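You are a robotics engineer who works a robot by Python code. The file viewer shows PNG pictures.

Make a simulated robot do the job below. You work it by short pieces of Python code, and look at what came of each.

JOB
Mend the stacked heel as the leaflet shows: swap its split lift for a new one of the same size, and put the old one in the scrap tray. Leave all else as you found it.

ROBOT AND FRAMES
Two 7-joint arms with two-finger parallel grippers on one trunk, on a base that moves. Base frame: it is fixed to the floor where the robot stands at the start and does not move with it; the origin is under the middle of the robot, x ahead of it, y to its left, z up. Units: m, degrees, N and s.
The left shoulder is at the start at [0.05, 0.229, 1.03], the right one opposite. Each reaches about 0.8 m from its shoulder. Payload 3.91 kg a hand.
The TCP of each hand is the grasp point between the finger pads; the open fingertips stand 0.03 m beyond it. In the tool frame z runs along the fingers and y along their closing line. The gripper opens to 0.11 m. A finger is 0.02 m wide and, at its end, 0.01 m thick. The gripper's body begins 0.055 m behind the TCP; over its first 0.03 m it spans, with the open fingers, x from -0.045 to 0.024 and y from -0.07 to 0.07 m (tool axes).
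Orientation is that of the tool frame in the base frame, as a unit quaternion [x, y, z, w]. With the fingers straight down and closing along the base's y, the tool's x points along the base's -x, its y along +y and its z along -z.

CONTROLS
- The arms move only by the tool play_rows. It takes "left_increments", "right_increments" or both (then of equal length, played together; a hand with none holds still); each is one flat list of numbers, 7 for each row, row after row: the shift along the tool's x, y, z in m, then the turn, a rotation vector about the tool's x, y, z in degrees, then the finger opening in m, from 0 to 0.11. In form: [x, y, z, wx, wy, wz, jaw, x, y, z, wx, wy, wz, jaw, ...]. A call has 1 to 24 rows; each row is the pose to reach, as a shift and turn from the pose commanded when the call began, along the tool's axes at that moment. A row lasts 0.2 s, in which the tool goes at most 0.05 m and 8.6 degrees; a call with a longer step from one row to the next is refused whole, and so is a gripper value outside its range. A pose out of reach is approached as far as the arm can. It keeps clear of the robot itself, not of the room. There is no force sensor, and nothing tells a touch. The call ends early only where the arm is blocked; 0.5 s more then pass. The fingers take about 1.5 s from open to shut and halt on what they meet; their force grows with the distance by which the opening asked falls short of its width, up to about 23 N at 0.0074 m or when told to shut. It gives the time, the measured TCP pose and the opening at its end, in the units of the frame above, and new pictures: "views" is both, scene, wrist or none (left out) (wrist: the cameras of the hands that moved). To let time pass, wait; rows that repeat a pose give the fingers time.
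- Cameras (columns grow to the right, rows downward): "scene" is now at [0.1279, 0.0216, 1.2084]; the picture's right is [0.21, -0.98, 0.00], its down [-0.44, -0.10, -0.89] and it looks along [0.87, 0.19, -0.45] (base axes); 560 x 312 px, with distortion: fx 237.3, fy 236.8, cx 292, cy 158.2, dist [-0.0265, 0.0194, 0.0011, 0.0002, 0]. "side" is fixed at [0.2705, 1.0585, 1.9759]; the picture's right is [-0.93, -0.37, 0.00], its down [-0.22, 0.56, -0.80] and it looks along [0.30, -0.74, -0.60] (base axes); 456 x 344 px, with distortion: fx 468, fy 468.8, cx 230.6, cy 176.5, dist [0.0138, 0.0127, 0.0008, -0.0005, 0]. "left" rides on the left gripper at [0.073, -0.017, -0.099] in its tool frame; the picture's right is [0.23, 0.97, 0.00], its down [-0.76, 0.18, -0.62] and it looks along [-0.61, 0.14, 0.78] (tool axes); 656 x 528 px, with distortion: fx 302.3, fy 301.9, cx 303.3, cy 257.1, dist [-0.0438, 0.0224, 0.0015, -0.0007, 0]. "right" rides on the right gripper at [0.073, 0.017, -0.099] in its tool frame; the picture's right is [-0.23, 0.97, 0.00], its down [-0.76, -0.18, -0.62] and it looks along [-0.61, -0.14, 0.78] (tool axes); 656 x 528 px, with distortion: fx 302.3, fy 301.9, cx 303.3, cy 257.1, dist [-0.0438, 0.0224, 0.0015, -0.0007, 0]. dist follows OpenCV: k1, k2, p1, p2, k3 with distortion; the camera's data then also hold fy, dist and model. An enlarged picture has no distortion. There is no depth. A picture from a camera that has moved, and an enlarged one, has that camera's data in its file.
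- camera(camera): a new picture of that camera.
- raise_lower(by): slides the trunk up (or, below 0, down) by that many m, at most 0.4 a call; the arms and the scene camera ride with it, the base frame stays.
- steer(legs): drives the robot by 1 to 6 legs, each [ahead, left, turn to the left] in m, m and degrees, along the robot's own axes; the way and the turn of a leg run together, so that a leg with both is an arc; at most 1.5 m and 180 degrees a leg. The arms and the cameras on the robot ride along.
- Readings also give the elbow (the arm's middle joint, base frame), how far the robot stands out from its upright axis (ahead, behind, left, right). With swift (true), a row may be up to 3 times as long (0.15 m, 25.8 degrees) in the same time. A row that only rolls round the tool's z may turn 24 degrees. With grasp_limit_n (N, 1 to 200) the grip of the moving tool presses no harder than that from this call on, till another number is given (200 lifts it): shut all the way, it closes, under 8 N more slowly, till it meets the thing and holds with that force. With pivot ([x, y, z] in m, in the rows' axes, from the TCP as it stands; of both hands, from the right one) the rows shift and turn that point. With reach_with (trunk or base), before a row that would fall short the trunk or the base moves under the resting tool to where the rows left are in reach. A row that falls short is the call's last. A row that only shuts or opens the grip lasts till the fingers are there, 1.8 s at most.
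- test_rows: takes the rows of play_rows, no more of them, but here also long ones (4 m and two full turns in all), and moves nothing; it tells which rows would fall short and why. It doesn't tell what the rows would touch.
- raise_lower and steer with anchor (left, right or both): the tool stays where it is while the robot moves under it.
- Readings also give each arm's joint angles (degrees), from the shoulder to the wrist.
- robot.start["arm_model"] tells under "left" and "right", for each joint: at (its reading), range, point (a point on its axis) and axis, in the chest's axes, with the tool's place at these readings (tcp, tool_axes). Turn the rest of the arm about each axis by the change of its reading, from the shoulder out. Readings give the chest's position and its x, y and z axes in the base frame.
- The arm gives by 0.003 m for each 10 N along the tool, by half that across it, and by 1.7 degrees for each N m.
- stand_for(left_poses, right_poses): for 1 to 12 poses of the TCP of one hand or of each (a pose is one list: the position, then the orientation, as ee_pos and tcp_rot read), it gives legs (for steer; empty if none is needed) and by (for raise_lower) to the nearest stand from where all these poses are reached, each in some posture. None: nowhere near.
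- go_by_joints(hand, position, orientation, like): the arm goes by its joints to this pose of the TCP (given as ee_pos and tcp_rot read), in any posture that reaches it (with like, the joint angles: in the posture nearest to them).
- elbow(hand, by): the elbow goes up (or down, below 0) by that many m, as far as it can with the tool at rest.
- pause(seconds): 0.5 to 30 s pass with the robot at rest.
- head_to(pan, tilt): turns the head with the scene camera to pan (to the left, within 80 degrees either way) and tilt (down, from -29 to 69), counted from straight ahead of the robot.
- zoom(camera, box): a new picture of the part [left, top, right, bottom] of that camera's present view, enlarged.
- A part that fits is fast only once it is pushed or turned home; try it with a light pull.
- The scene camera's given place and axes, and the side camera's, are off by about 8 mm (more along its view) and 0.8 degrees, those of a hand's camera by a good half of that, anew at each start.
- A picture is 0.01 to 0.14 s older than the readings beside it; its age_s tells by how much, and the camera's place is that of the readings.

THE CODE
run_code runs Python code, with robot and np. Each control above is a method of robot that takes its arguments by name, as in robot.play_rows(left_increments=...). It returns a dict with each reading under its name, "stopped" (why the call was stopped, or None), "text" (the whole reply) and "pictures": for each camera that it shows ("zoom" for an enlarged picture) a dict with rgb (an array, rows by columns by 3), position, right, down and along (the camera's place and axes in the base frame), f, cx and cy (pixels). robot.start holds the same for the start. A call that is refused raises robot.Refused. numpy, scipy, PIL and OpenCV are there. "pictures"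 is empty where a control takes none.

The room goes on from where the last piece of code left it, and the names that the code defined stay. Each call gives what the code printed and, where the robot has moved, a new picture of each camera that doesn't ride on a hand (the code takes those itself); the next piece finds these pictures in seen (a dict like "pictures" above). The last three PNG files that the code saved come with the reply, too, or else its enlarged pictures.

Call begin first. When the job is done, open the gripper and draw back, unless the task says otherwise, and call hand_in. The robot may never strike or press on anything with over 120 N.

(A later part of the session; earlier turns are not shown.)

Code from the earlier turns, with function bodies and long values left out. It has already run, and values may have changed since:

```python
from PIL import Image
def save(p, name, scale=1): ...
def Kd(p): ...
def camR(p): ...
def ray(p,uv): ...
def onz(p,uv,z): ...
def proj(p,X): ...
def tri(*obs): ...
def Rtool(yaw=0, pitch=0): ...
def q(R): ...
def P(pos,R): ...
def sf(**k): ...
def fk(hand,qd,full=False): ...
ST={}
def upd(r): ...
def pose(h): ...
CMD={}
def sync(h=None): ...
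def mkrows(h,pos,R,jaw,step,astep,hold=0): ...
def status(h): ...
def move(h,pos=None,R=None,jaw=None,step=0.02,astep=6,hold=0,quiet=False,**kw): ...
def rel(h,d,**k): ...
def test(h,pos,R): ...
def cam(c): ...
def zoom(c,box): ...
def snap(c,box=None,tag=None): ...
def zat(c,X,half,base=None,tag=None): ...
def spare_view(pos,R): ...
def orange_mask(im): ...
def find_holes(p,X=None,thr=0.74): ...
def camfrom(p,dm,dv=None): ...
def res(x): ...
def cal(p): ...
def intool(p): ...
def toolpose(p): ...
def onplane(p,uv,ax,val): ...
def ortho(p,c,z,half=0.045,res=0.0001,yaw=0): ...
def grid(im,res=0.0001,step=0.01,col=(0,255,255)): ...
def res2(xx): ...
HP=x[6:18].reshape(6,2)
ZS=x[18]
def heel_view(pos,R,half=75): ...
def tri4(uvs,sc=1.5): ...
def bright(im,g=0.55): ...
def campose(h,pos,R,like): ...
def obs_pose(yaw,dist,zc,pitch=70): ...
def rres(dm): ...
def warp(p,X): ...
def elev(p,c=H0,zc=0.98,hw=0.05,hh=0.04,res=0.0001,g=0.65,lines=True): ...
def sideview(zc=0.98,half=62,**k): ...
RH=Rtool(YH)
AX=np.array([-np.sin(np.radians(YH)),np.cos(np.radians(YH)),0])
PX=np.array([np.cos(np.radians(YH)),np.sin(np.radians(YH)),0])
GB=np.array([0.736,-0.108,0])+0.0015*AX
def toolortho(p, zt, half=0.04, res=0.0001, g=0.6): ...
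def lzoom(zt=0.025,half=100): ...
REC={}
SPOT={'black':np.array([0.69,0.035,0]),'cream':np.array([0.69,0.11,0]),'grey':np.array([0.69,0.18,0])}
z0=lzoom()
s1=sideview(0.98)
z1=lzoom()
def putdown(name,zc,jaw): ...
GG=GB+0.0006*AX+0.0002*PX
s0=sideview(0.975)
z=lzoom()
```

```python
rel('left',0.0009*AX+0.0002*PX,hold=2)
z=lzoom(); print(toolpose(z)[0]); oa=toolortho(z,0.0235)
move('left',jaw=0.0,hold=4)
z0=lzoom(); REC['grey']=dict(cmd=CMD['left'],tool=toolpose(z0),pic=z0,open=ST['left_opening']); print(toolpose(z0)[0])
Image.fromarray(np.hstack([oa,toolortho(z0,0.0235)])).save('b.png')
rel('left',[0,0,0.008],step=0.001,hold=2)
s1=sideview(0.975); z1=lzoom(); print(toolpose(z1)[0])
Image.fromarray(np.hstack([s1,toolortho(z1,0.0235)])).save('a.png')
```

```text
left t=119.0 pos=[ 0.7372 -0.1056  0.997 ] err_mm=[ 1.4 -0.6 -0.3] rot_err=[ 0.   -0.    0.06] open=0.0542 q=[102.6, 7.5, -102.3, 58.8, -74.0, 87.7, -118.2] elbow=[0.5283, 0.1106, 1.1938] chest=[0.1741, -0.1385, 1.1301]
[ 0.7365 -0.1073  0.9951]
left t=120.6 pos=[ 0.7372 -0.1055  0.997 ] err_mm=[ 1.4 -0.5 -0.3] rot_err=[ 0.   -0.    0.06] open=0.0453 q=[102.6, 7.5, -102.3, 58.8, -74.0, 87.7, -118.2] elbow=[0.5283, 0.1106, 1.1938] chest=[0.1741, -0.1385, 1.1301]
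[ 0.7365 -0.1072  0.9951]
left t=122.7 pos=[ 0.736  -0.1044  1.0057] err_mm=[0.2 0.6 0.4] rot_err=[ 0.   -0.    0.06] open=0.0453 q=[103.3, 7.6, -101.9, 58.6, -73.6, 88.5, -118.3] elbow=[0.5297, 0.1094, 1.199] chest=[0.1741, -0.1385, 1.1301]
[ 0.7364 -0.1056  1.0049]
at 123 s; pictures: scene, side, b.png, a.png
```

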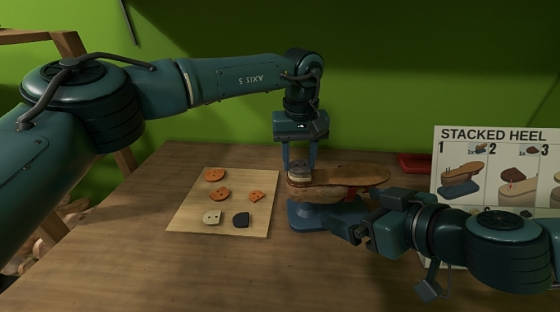

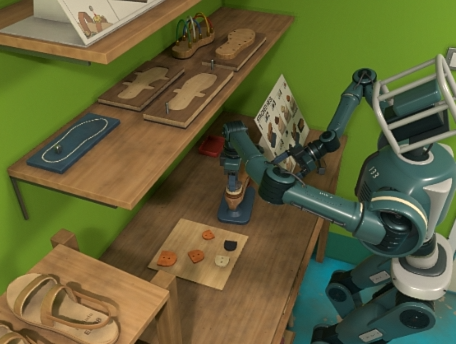

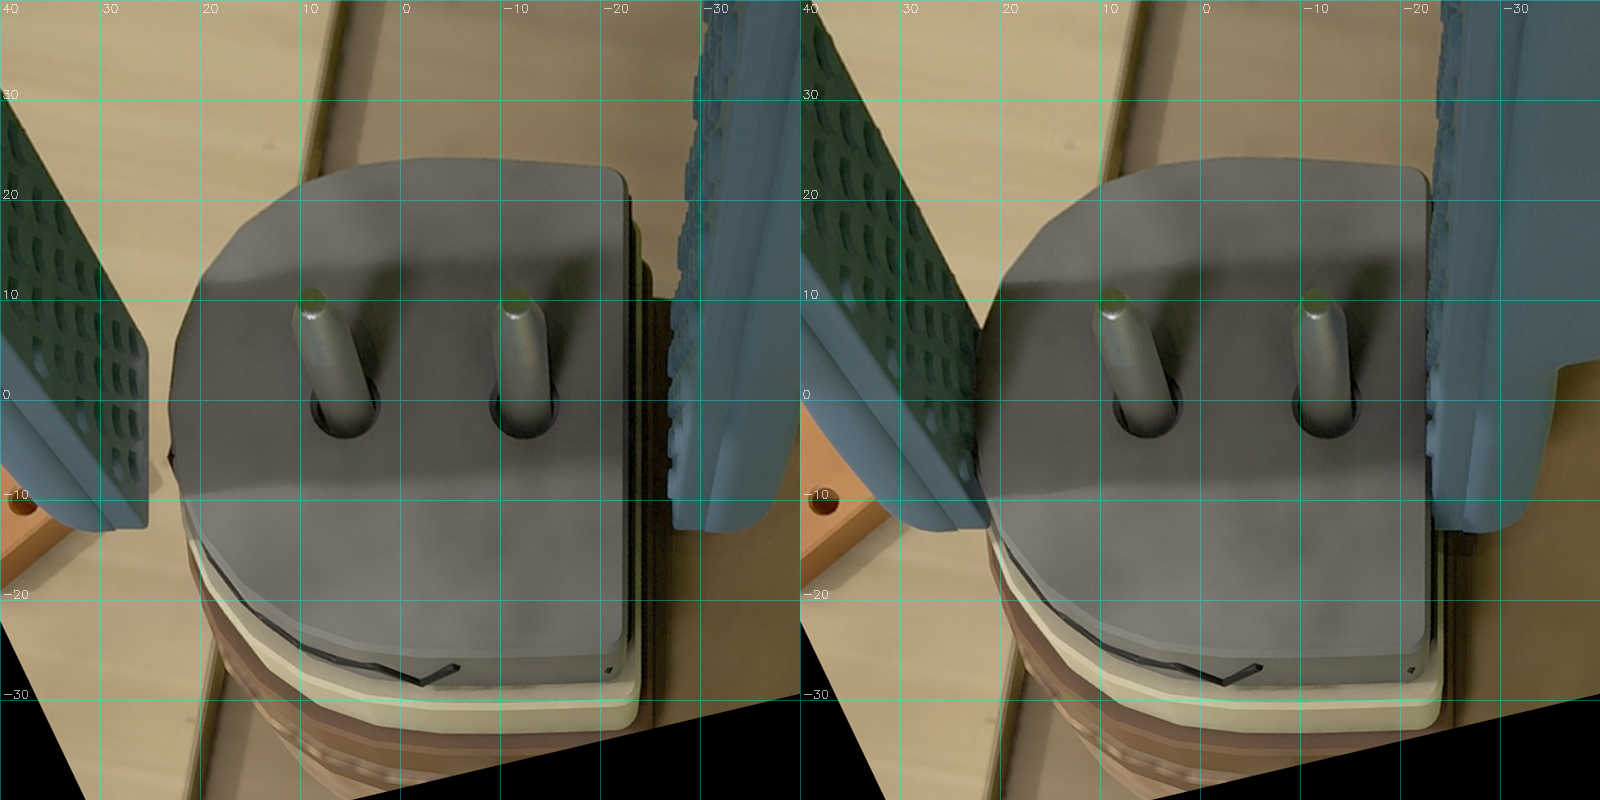

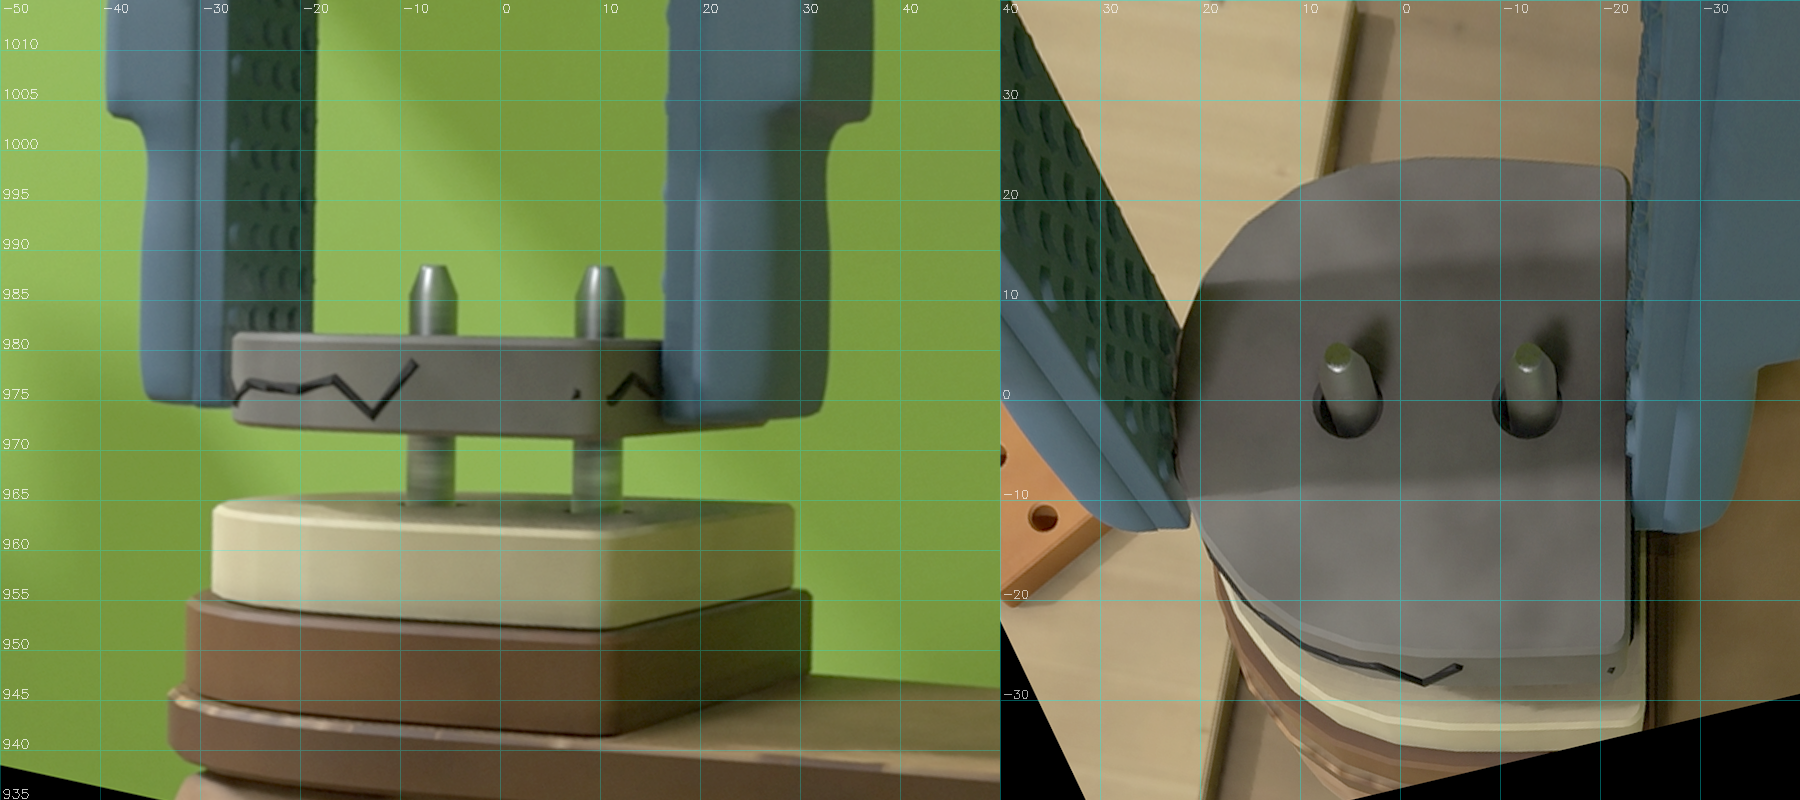

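```python
rel('left',[0,0,0.019],step=0.0015,quiet=True)
rel('left',[0,0,0.011],step=0.006,quiet=True)
putdown('grey',0.8595,0.060)
rel('left',[0,0,0.02],quiet=True)
dM=HP[2]-HP[3]; dM/=np.linalg.norm(dM)   # toward flat side
YM=np.degrees(np.arctan2(dM[1],dM[0]))+90; RM=Rtool(YM)
GM=np.r_[HP[2:4].mean(0)-0.0037*dM,0]; print(YM,GM,RM[:,1],dM)
print(test('left',GM+[0,0,0.90],RM))
move('left',GM+[0,0,0.91],RM,astep=8,jaw=0.062,quiet=True)
move('left',GM+[0,0,0.88],RM,step=0.008,hold=2)
z=lzoom(0.04); print(toolpose(z)[0]); Image.fromarray(toolortho(z,toolpose(z)[0][2]-ZS)).save('b.png')
```

```text
left t=133.1 pos=[0.6925 0.1795 0.8592] err_mm=[ 2.5 -0.5 -0.3] rot_err=[ 0.   -0.    0.06] open=0.0453 q=[93.8, 50.3, -110.3, 83.5, -85.6, 73.1, -135.6] elbow=[0.4395, 0.317, 1.1357] chest=[0.1741, -0.1406, 1.1293]
[0.6907 0.1792 0.861 ]
left t=134.3 pos=[0.6925 0.1795 0.8592] err_mm=[ 2.5 -0.5 -0.3] rot_err=[ 0.   -0.    0.06] open=0.0602 q=[93.8, 50.3, -110.3, 83.5, -85.6, 73.1, -135.6] elbow=[0.4395, 0.317, 1.1357] chest=[0.1741, -0.1406, 1.1292]
[0.6907 0.1793 0.861 ]
141.48071562065545 [0.7742 0.1173 0.    ] [-0.6228 -0.7824  0.    ] [0.6228 0.7824]
every row is in reach
left t=140.9 pos=[0.775  0.1175 0.879 ] err_mm=[ 0.8  0.2 -1. ] rot_err=[ 0.18  0.18 -0.02] open=0.0623 q=[93.5, 29.2, -111.6, 57.0, -76.5, 75.3, -13.0] elbow=[0.5071, 0.2229, 1.1428] chest=[0.1748, -0.1389, 1.1338]
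[0.7754 0.1183 0.8795]
at 141 s; pictures: scene, side, a.png, b.png
```

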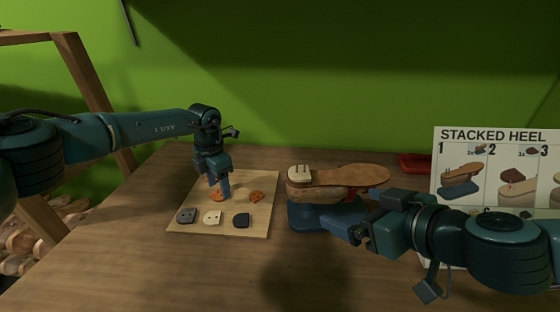

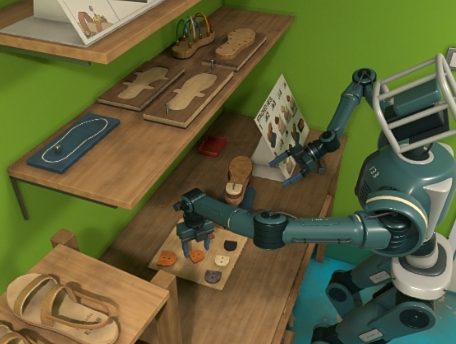

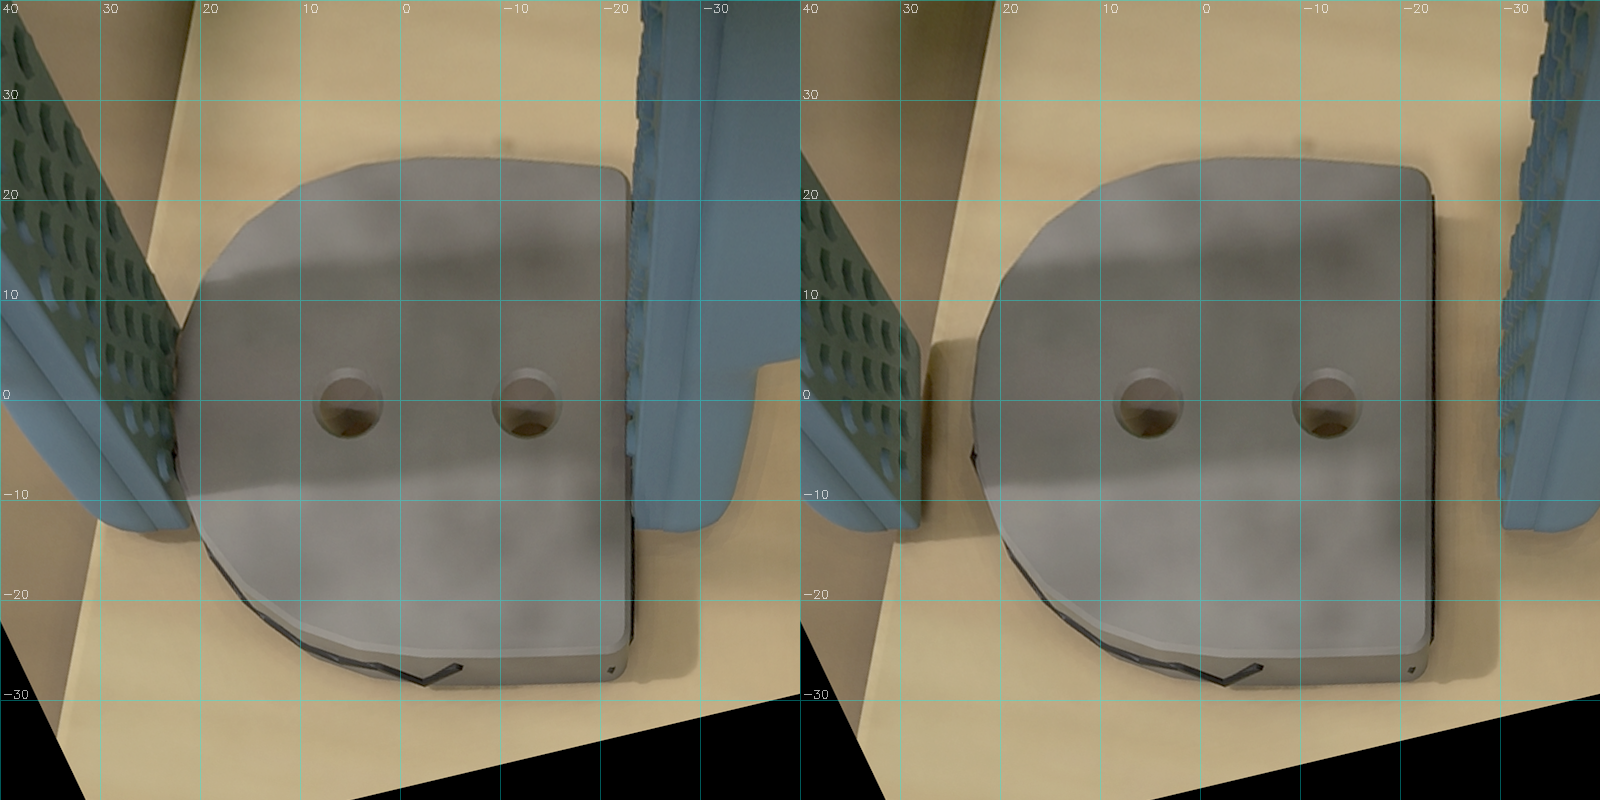

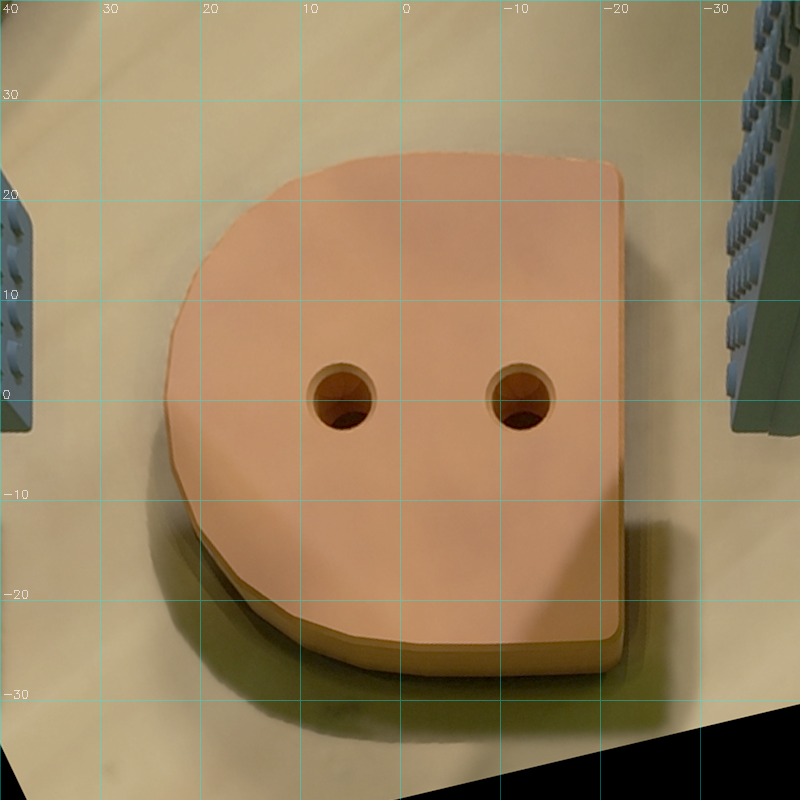

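```python
move('left',GM+0.0005*RM[:,1]+[0,0,0.8605],RM,step=0.004,hold=2)
z=lzoom(); print(toolpose(z)[0]); oa=toolortho(z,0.0235)
move('left',jaw=0.050,hold=1,quiet=True)
move('left',jaw=0.0,hold=4)
rel('left',[0,0,0.02],step=0.004,hold=1)
z0=lzoom(); REC['new']=dict(pic=z0,open=ST['left_opening'])
Image.fromarray(np.hstack([oa,toolortho(z0,0.0235)])).save('a.png')
```

```text
left t=142.4 pos=[0.7753 0.1159 0.8605] err_mm=[ 1.4 -1.   0. ] rot_err=[ 0.18  0.18 -0.02] open=0.0623 q=[91.5, 28.6, -111.8, 56.1, -77.0, 73.5, -13.1] elbow=[0.5034, 0.221, 1.1344] chest=[0.1748, -0.1389, 1.1338]
[0.775  0.1163 0.86  ]
left t=144.8 pos=[0.7753 0.1158 0.8604] err_mm=[ 1.4 -1.1 -0.1] rot_err=[ 0.18  0.18 -0.02] open=0.0451 q=[91.4, 28.6, -111.8, 56.1, -77.0, 73.5, -13.1] elbow=[0.5081, 0.2217, 1.1313] chest=[0.1748, -0.1389, 1.1338]
left t=146.2 pos=[0.7741 0.117  0.8809] err_mm=[0.2 0.1 0.4] rot_err=[ 0.18  0.18 -0.02] open=0.0451 q=[93.5, 29.3, -111.3, 57.4, -76.8, 75.5, -12.6] elbow=[0.5072, 0.2243, 1.1432] chest=[0.1748, -0.1389, 1.1338]
at 146 s; pictures: scene, side, a.png
```

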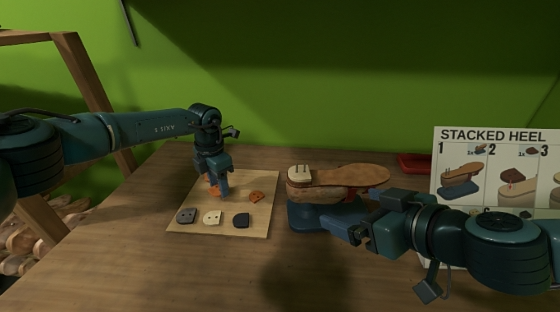

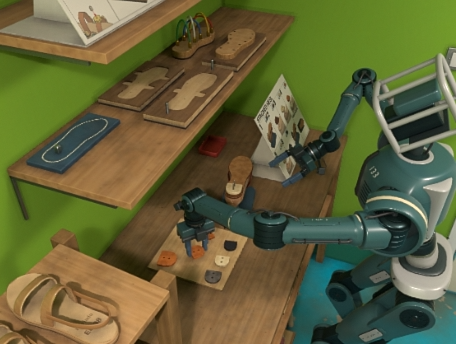

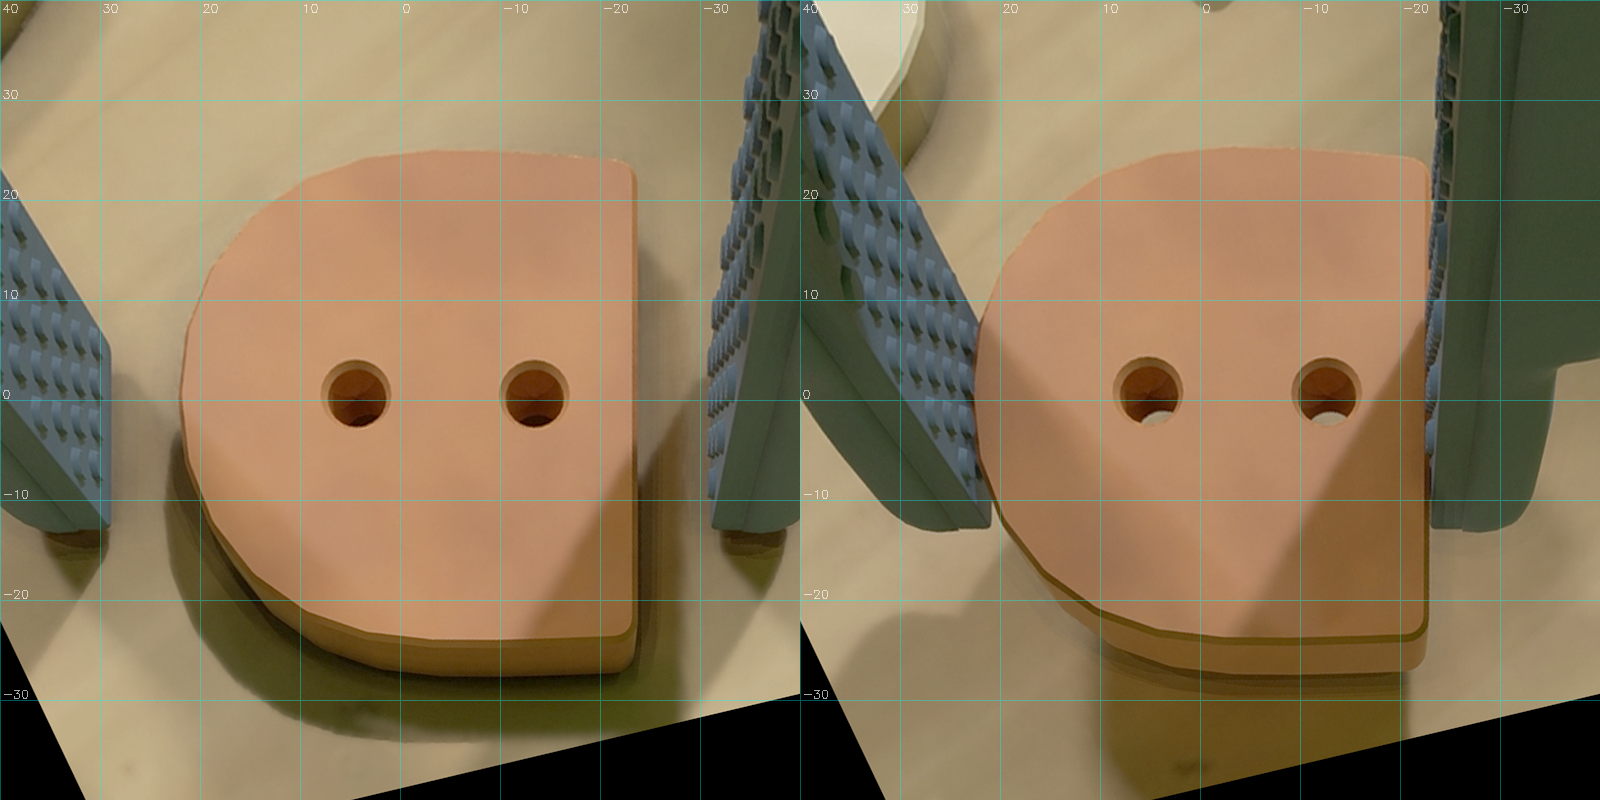

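```python
move('left',[0.75,0.08,0.96],Rtool(80),astep=8,step=0.025,quiet=True)
move('left',[0.735,0.04,1.04],RH,astep=8,step=0.025,quiet=True)
GN=REC['grey']['cmd'][0]*[1,1,0]-0.0007*PX-0.0003*AX
move('left',GN+[0,0,1.04],RH,step=0.025,quiet=True)
move('left',GN+[0,0,1.026],RH,step=0.004,hold=2)
s1=sideview(0.985); z=lzoom(0.035,115); print(toolpose(z)[0])
Image.fromarray(np.hstack([s1,toolortho(z,0.0235)])).save('a.png')
zg=REC['grey']['pic']
Image.fromarray(np.hstack([toolortho(zg,0.997-0.9641),toolortho(z,1.026-0.9641)])).save('b.png')
```

```text
left t=153.4 pos=[ 0.7367 -0.1063  1.0268] err_mm=[ 1.6 -0.9  0.8] rot_err=[ 0.01 -0.11 -0.18] open=0.0451 q=[104.6, 7.4, -99.9, 57.5, -73.6, 91.0, -118.9] elbow=[0.5249, 0.1114, 1.204] chest=[0.1741, -0.1394, 1.1293]
[ 0.7364 -0.1048  1.0265]
at 153 s; pictures: scene, side, a.png, b.png
```

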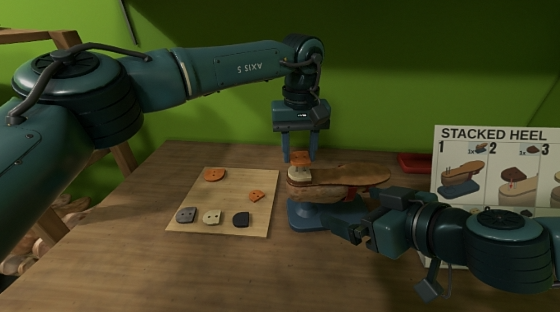

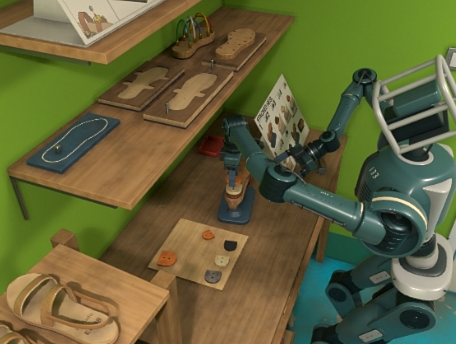

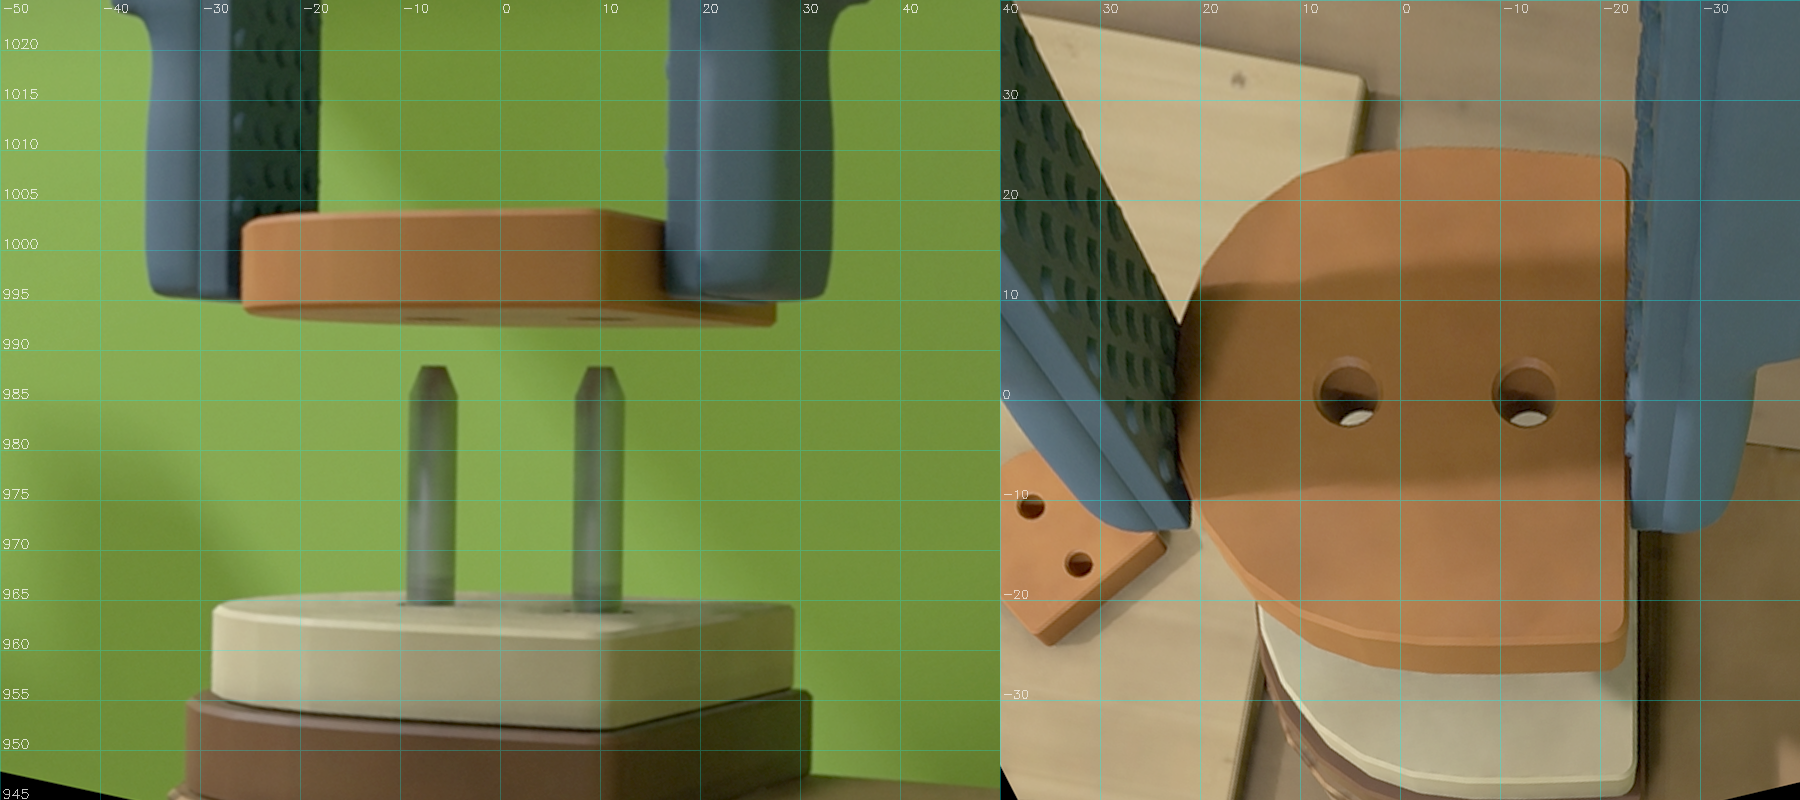

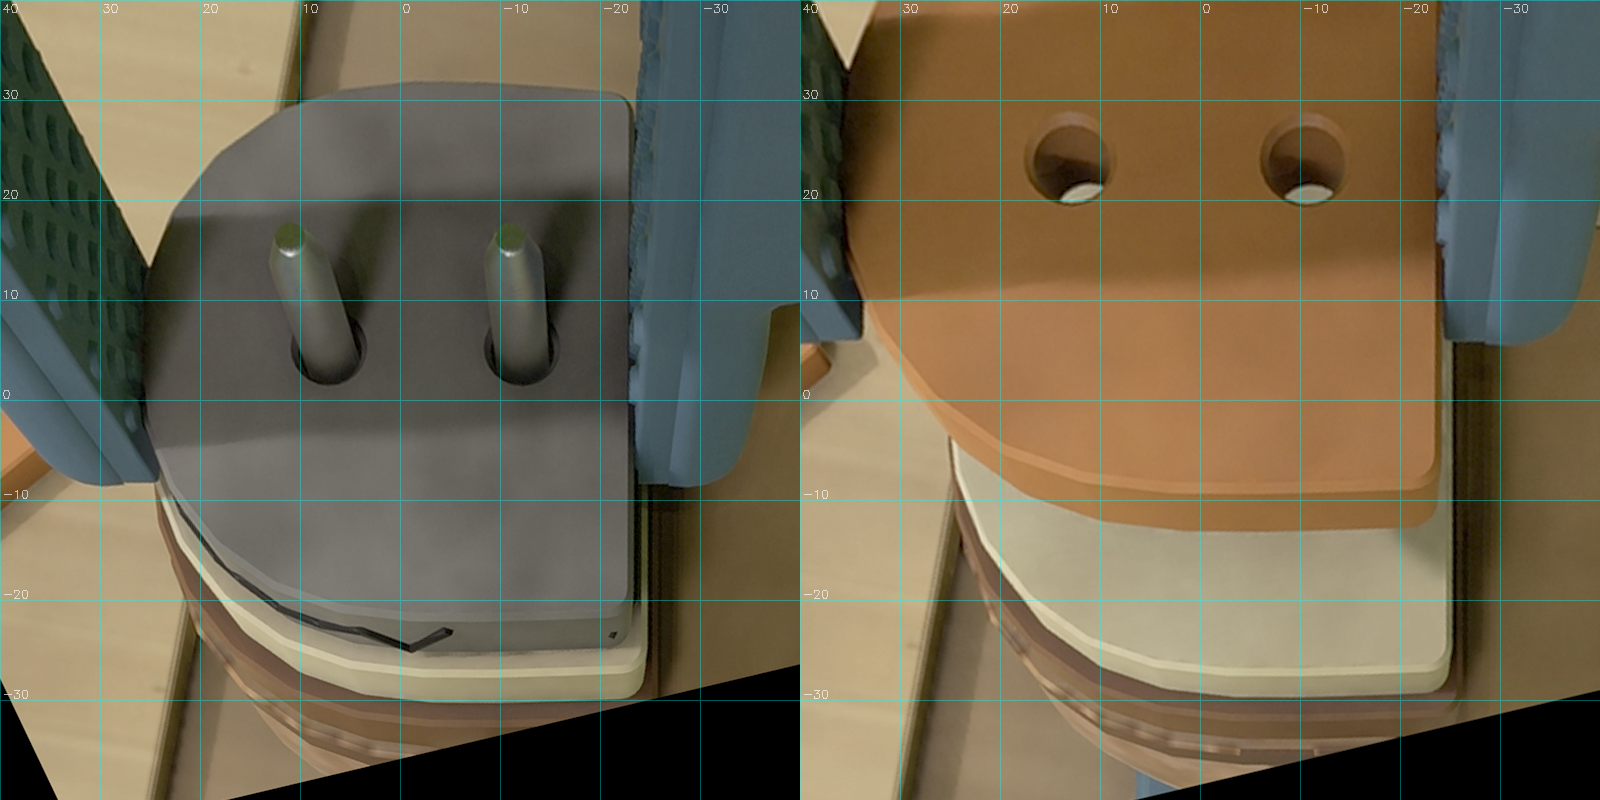

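```python
GN=GN-0.0008*PX-0.0002*AX
move('left',GN+[0,0,1.0225],RH,step=0.001,hold=1)
sa=sideview(0.985)
move('left',GN+[0,0,1.013],RH,step=0.001,hold=2)
s1=sideview(0.985); z=lzoom(); print(toolpose(z)[0])
Image.fromarray(np.hstack([sa[:,100:900],s1[:,100:900]])).save('a.png')
Image.fromarray(toolortho(z,0.0235)).save('b.png')
```

```text
left t=154.5 pos=[ 0.7343 -0.1068  1.0227] err_mm=[-0.1 -1.   0.2] rot_err=[ 0.01 -0.11 -0.18] open=0.0451 q=[104.4, 7.6, -100.0, 58.4, -73.7, 90.6, -118.3] elbow=[0.5259, 0.1133, 1.2013] chest=[0.1741, -0.1394, 1.1293]
left t=157.0 pos=[ 0.7354 -0.1056  1.0139] err_mm=[1.  0.2 0.9] rot_err=[ 0.01 -0.11 -0.18] open=0.0451 q=[103.5, 7.7, -100.3, 58.6, -74.2, 89.7, -118.3] elbow=[0.5268, 0.1126, 1.1977] chest=[0.1741, -0.1394, 1.1293]
[ 0.7344 -0.1063  1.0125]
at 157 s; pictures: scene, side, a.png, b.png
```

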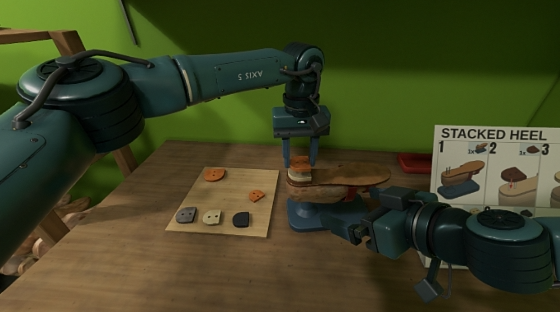

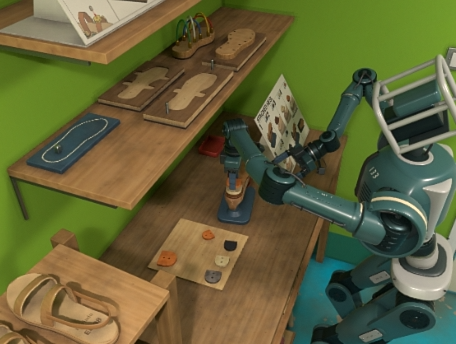

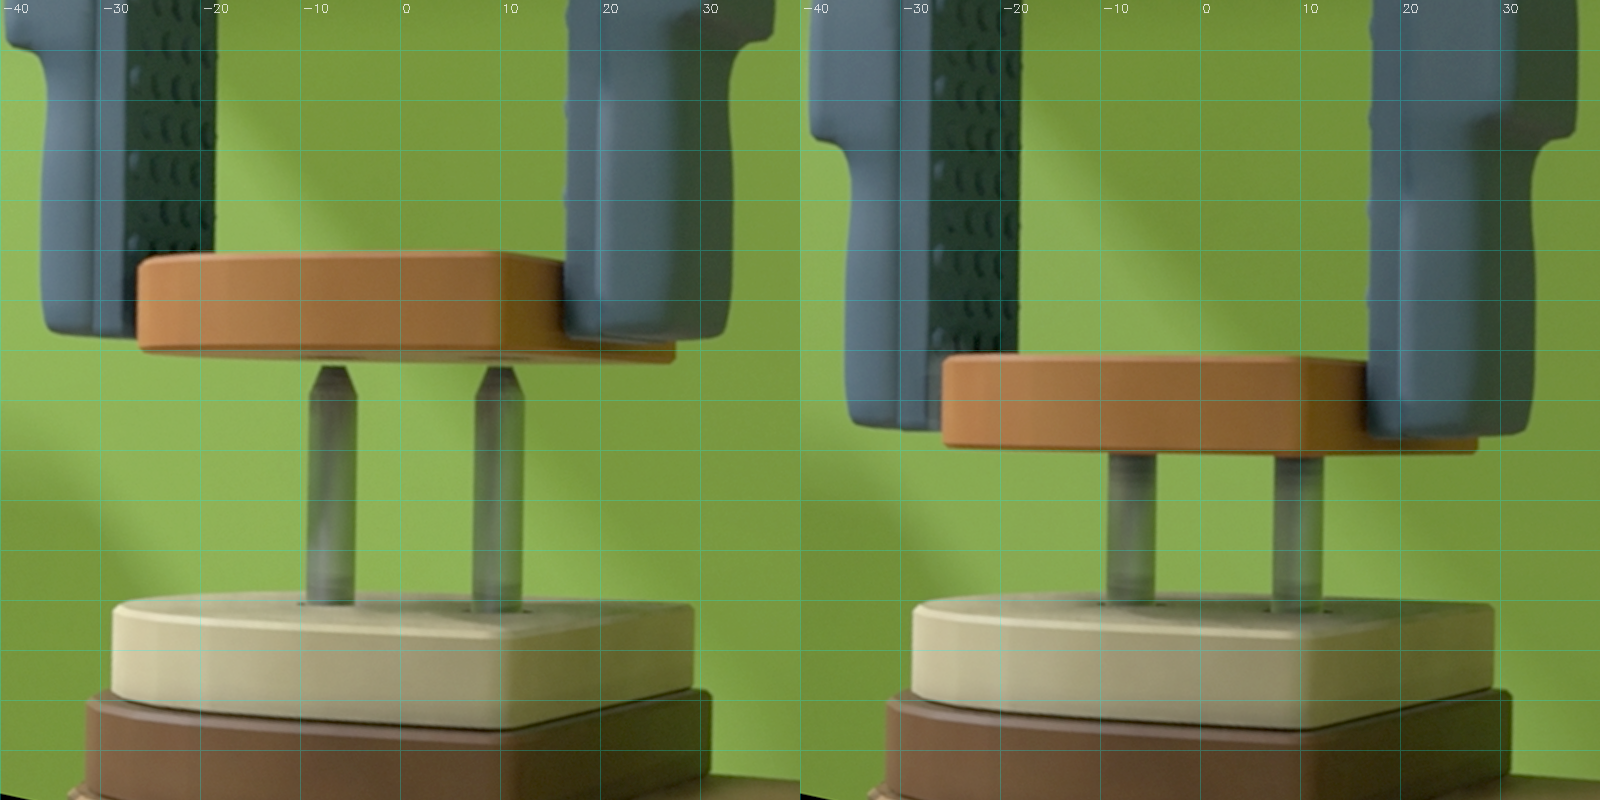

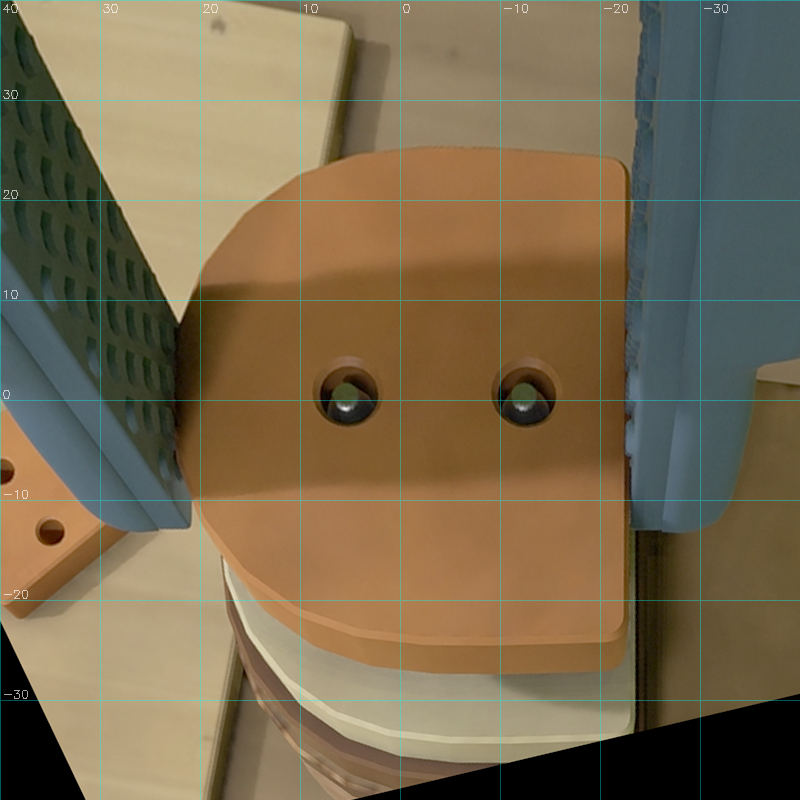

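```python
move('left',GN+[0,0,0.9985],RH,step=0.0012,hold=1)
sa=sideview(0.975)
move('left',GN+[0,0,0.995],RH,step=0.0007,hold=3)
s1=sideview(0.975); z=lzoom(); print(toolpose(z)[0])
Image.fromarray(np.hstack([sa[:,100:900],s1[:,100:900]])).save('a.png')
Image.fromarray(toolortho(z,0.0235)).save('b.png')
```

```text
left t=160.1 pos=[ 0.7342 -0.1064  0.999 ] err_mm=[-0.2 -0.6  0.5] rot_err=[ 0.01 -0.11 -0.18] open=0.0451 q=[102.3, 8.1, -100.8, 59.6, -75.0, 88.3, -117.8] elbow=[0.5283, 0.1139, 1.1923] chest=[0.1741, -0.1393, 1.1293]
left t=161.7 pos=[ 0.7348 -0.1068  0.997 ] err_mm=[ 0.4 -1.   2. ] rot_err=[-0.09 -0.24 -0.18] open=0.0451 q=[102.1, 8.0, -100.8, 59.6, -75.1, 88.1, -117.7] elbow=[0.53, 0.1119, 1.1924] chest=[0.1738, -0.1394, 1.1293]
[ 0.735  -0.1061  0.9979]
at 162 s; pictures: scene, side, a.png, b.png
```

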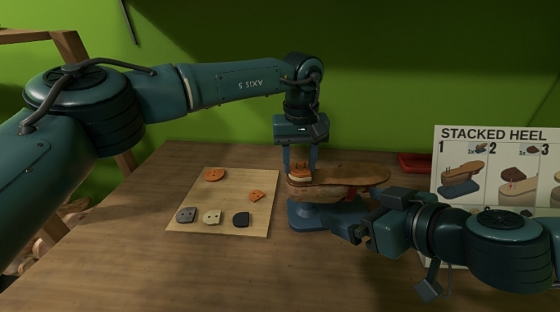

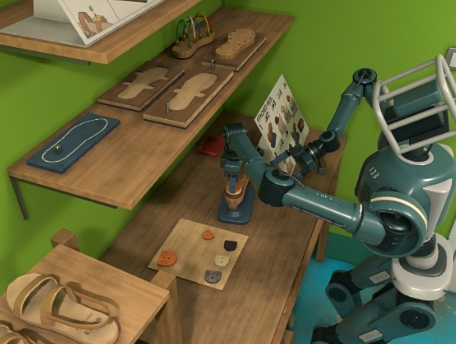

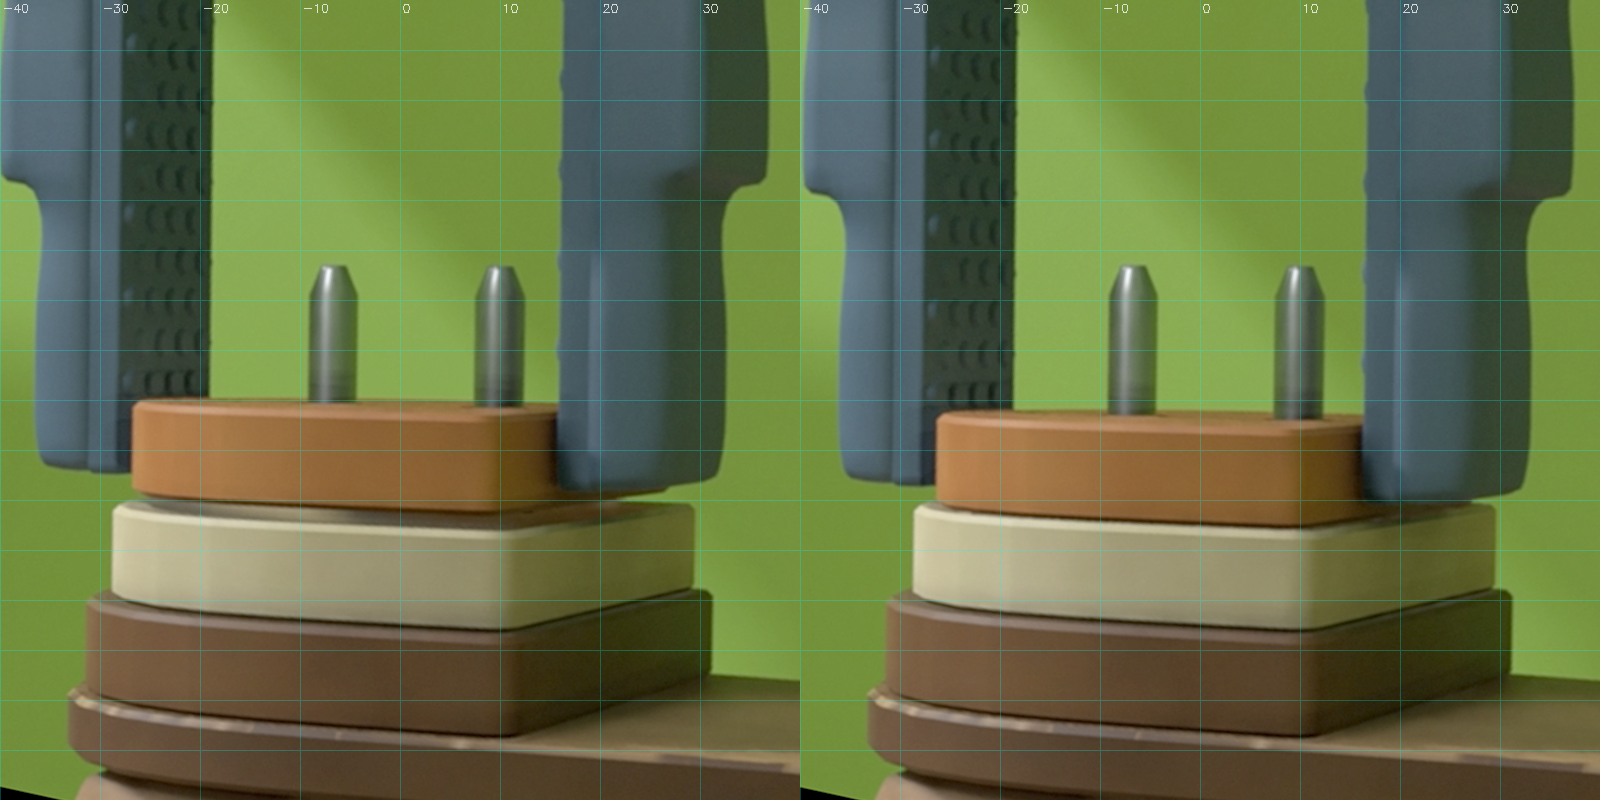

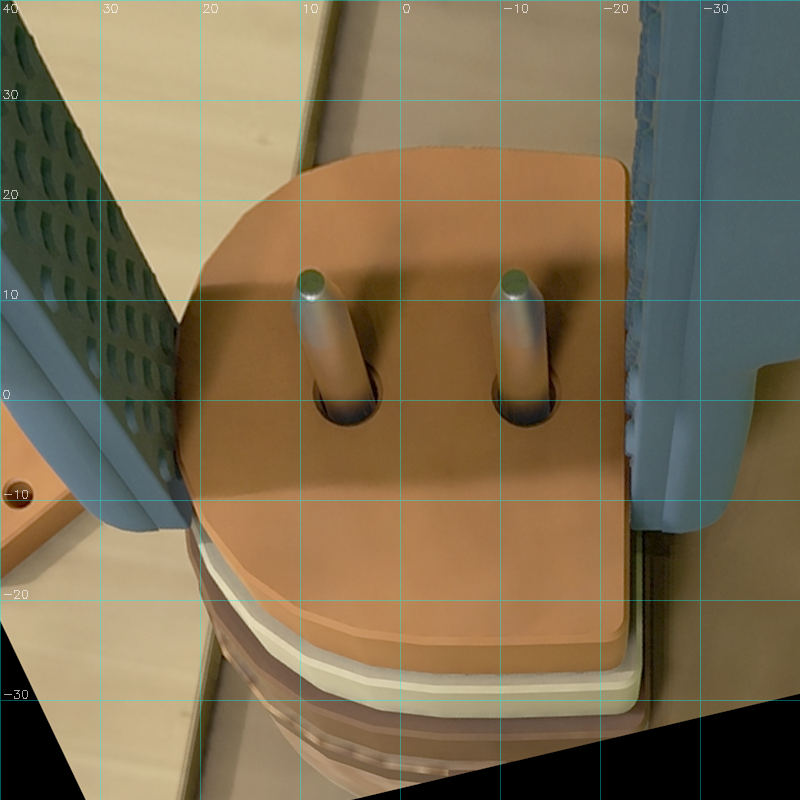

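```python
move('left',GN+[0,0,0.997],RH,step=0.001,quiet=True)
move('left',jaw=0.060,hold=3,quiet=True)
move('left',GN+[0,0,1.037],RH,step=0.008,hold=1)
Image.fromarray(sideview(0.975)).save('a.png')
pc=REC['cream']['put'][0]
move('left',[pc[0],pc[1],1.035],RH,step=0.03,quiet=True)
move('left',[pc[0],pc[1],0.88],RH,step=0.025,quiet=True)
move('left',[pc[0]+0.0003,pc[1],0.8602],RH,step=0.004,hold=2)
z=lzoom(); print(toolpose(z)[0]); Image.fromarray(toolortho(z,0.0235)).save('b.png')
```

```text
left t=165.1 pos=[ 0.7335 -0.1058  1.0376] err_mm=[-0.9 -0.   0.6] rot_err=[ 0.01 -0.11 -0.18] open=0.06 q=[105.3, 7.3, -99.0, 57.2, -73.5, 92.3, -119.0] elbow=[0.5226, 0.11, 1.207] chest=[0.1741, -0.1394, 1.1293]
left t=170.5 pos=[0.6903 0.1101 0.861 ] err_mm=[0.  0.1 0.8] rot_err=[ 0.01 -0.11 -0.18] open=0.06 q=[93.1, 43.4, -108.8, 86.2, -86.6, 73.3, -126.0] elbow=[0.4637, 0.286, 1.1299] chest=[0.173, -0.139, 1.1281]
[0.6912 0.1107 0.8593]
at 171 s; pictures: scene, side, a.png, b.png
```

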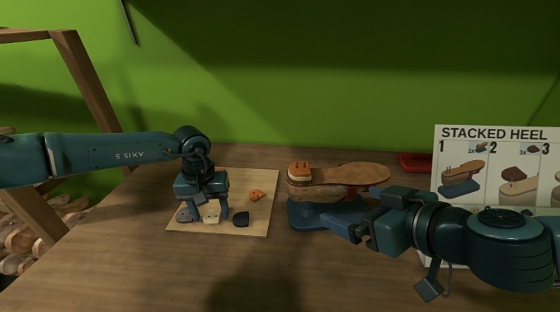

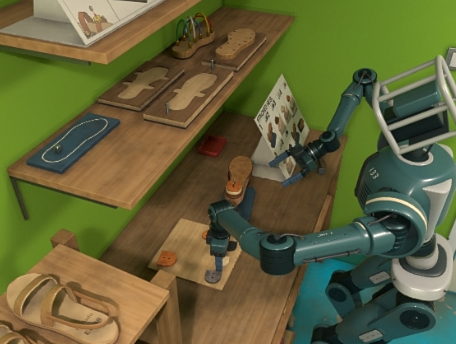

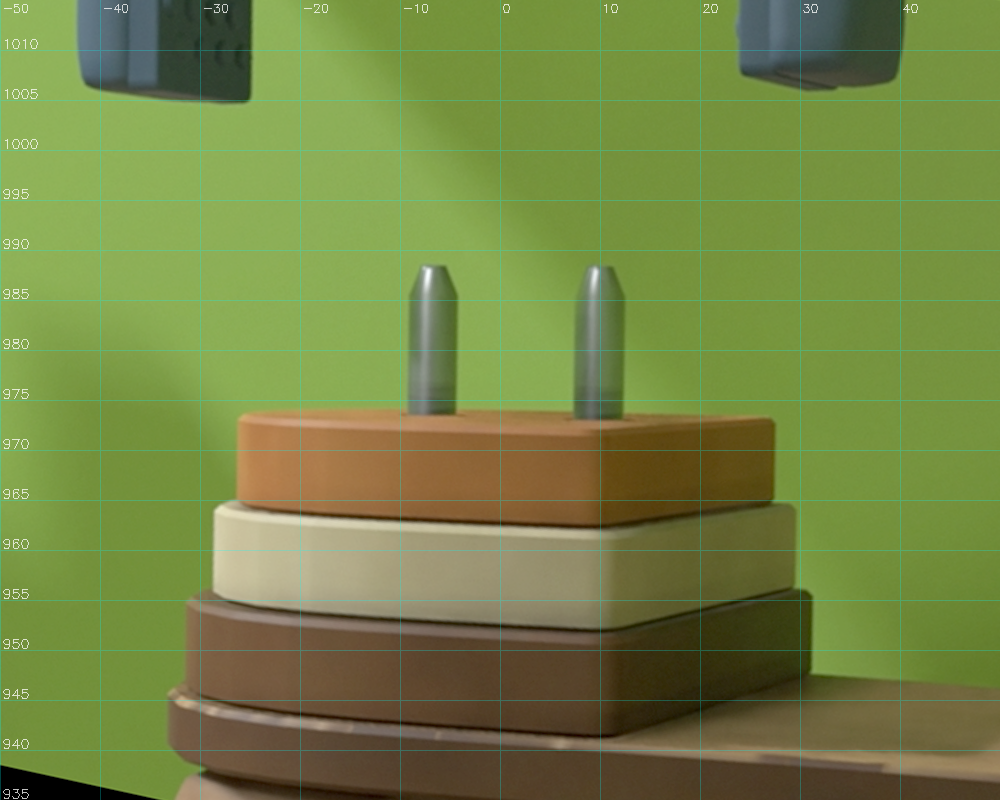

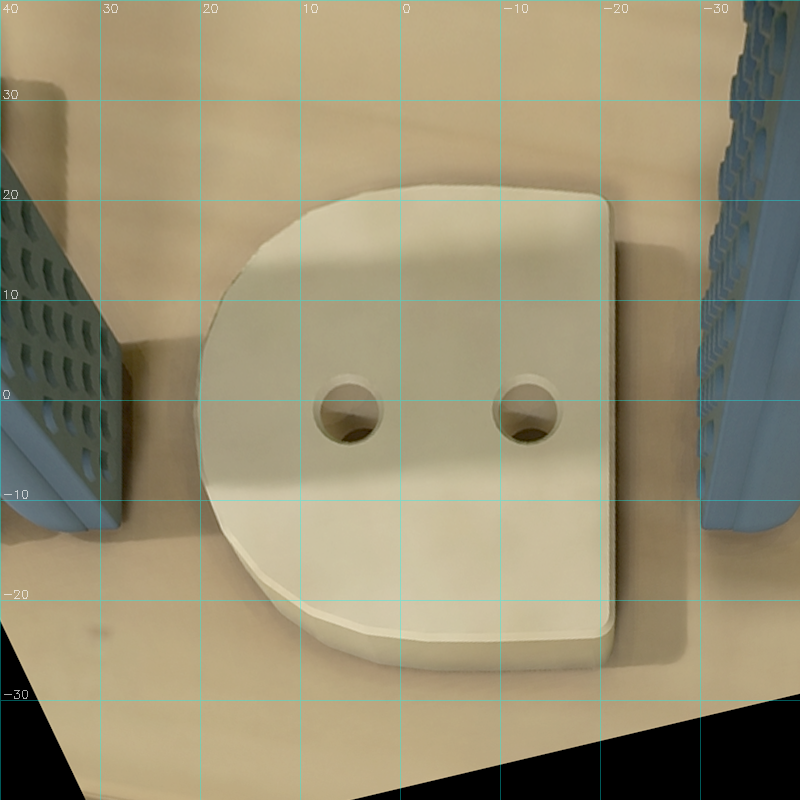

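```python
move('left',jaw=0.047,hold=1,quiet=True)
move('left',jaw=0.0,hold=4)
rel('left',[0,0,0.02],step=0.005,quiet=True)
move('left',[0.70,0.07,1.038],RH,step=0.025,quiet=True)
GC2=GN+0.0017*PX-0.0003*AX
move('left',GC2+[0,0,1.038],RH,step=0.025,quiet=True)
move('left',GC2+[0,0,1.025],RH,step=0.004,hold=2)
s1=sideview(0.985); z=lzoom(0.035,115); print(toolpose(z)[0],GC2,REC['cream']['cmd'][0])
Image.fromarray(np.hstack([s1,toolortho(z,0.0235)])).save('a.png')
Image.fromarray(np.hstack([toolortho(zg,0.997-0.9641),toolortho(z,1.025-0.9641)])).save('b.png')
```

```text
left t=172.7 pos=[0.6909 0.1098 0.8615] err_mm=[ 0.6 -0.2  1.3] rot_err=[ 0.01 -0.11 -0.18] open=0.0411 q=[93.2, 43.4, -108.8, 86.3, -86.5, 73.4, -126.0] elbow=[0.4642, 0.2891, 1.1337] chest=[0.173, -0.139, 1.1281]
left t=179.0 pos=[ 0.7361 -0.1062  1.0248] err_mm=[-0.  -0.5 -0.2] rot_err=[ 0.02 -0.23 -0.18] open=0.0411 q=[103.6, 7.3, -98.8, 57.4, -75.0, 91.3, -118.7] elbow=[0.523, 0.1081, 1.2029] chest=[0.1752, -0.1391, 1.1312]
[ 0.7371 -0.1057  1.0237] [ 0.7361 -0.1057  0.    ] [ 0.7361 -0.1061  1.0062]
at 179 s; pictures: scene, side, a.png, b.png
```

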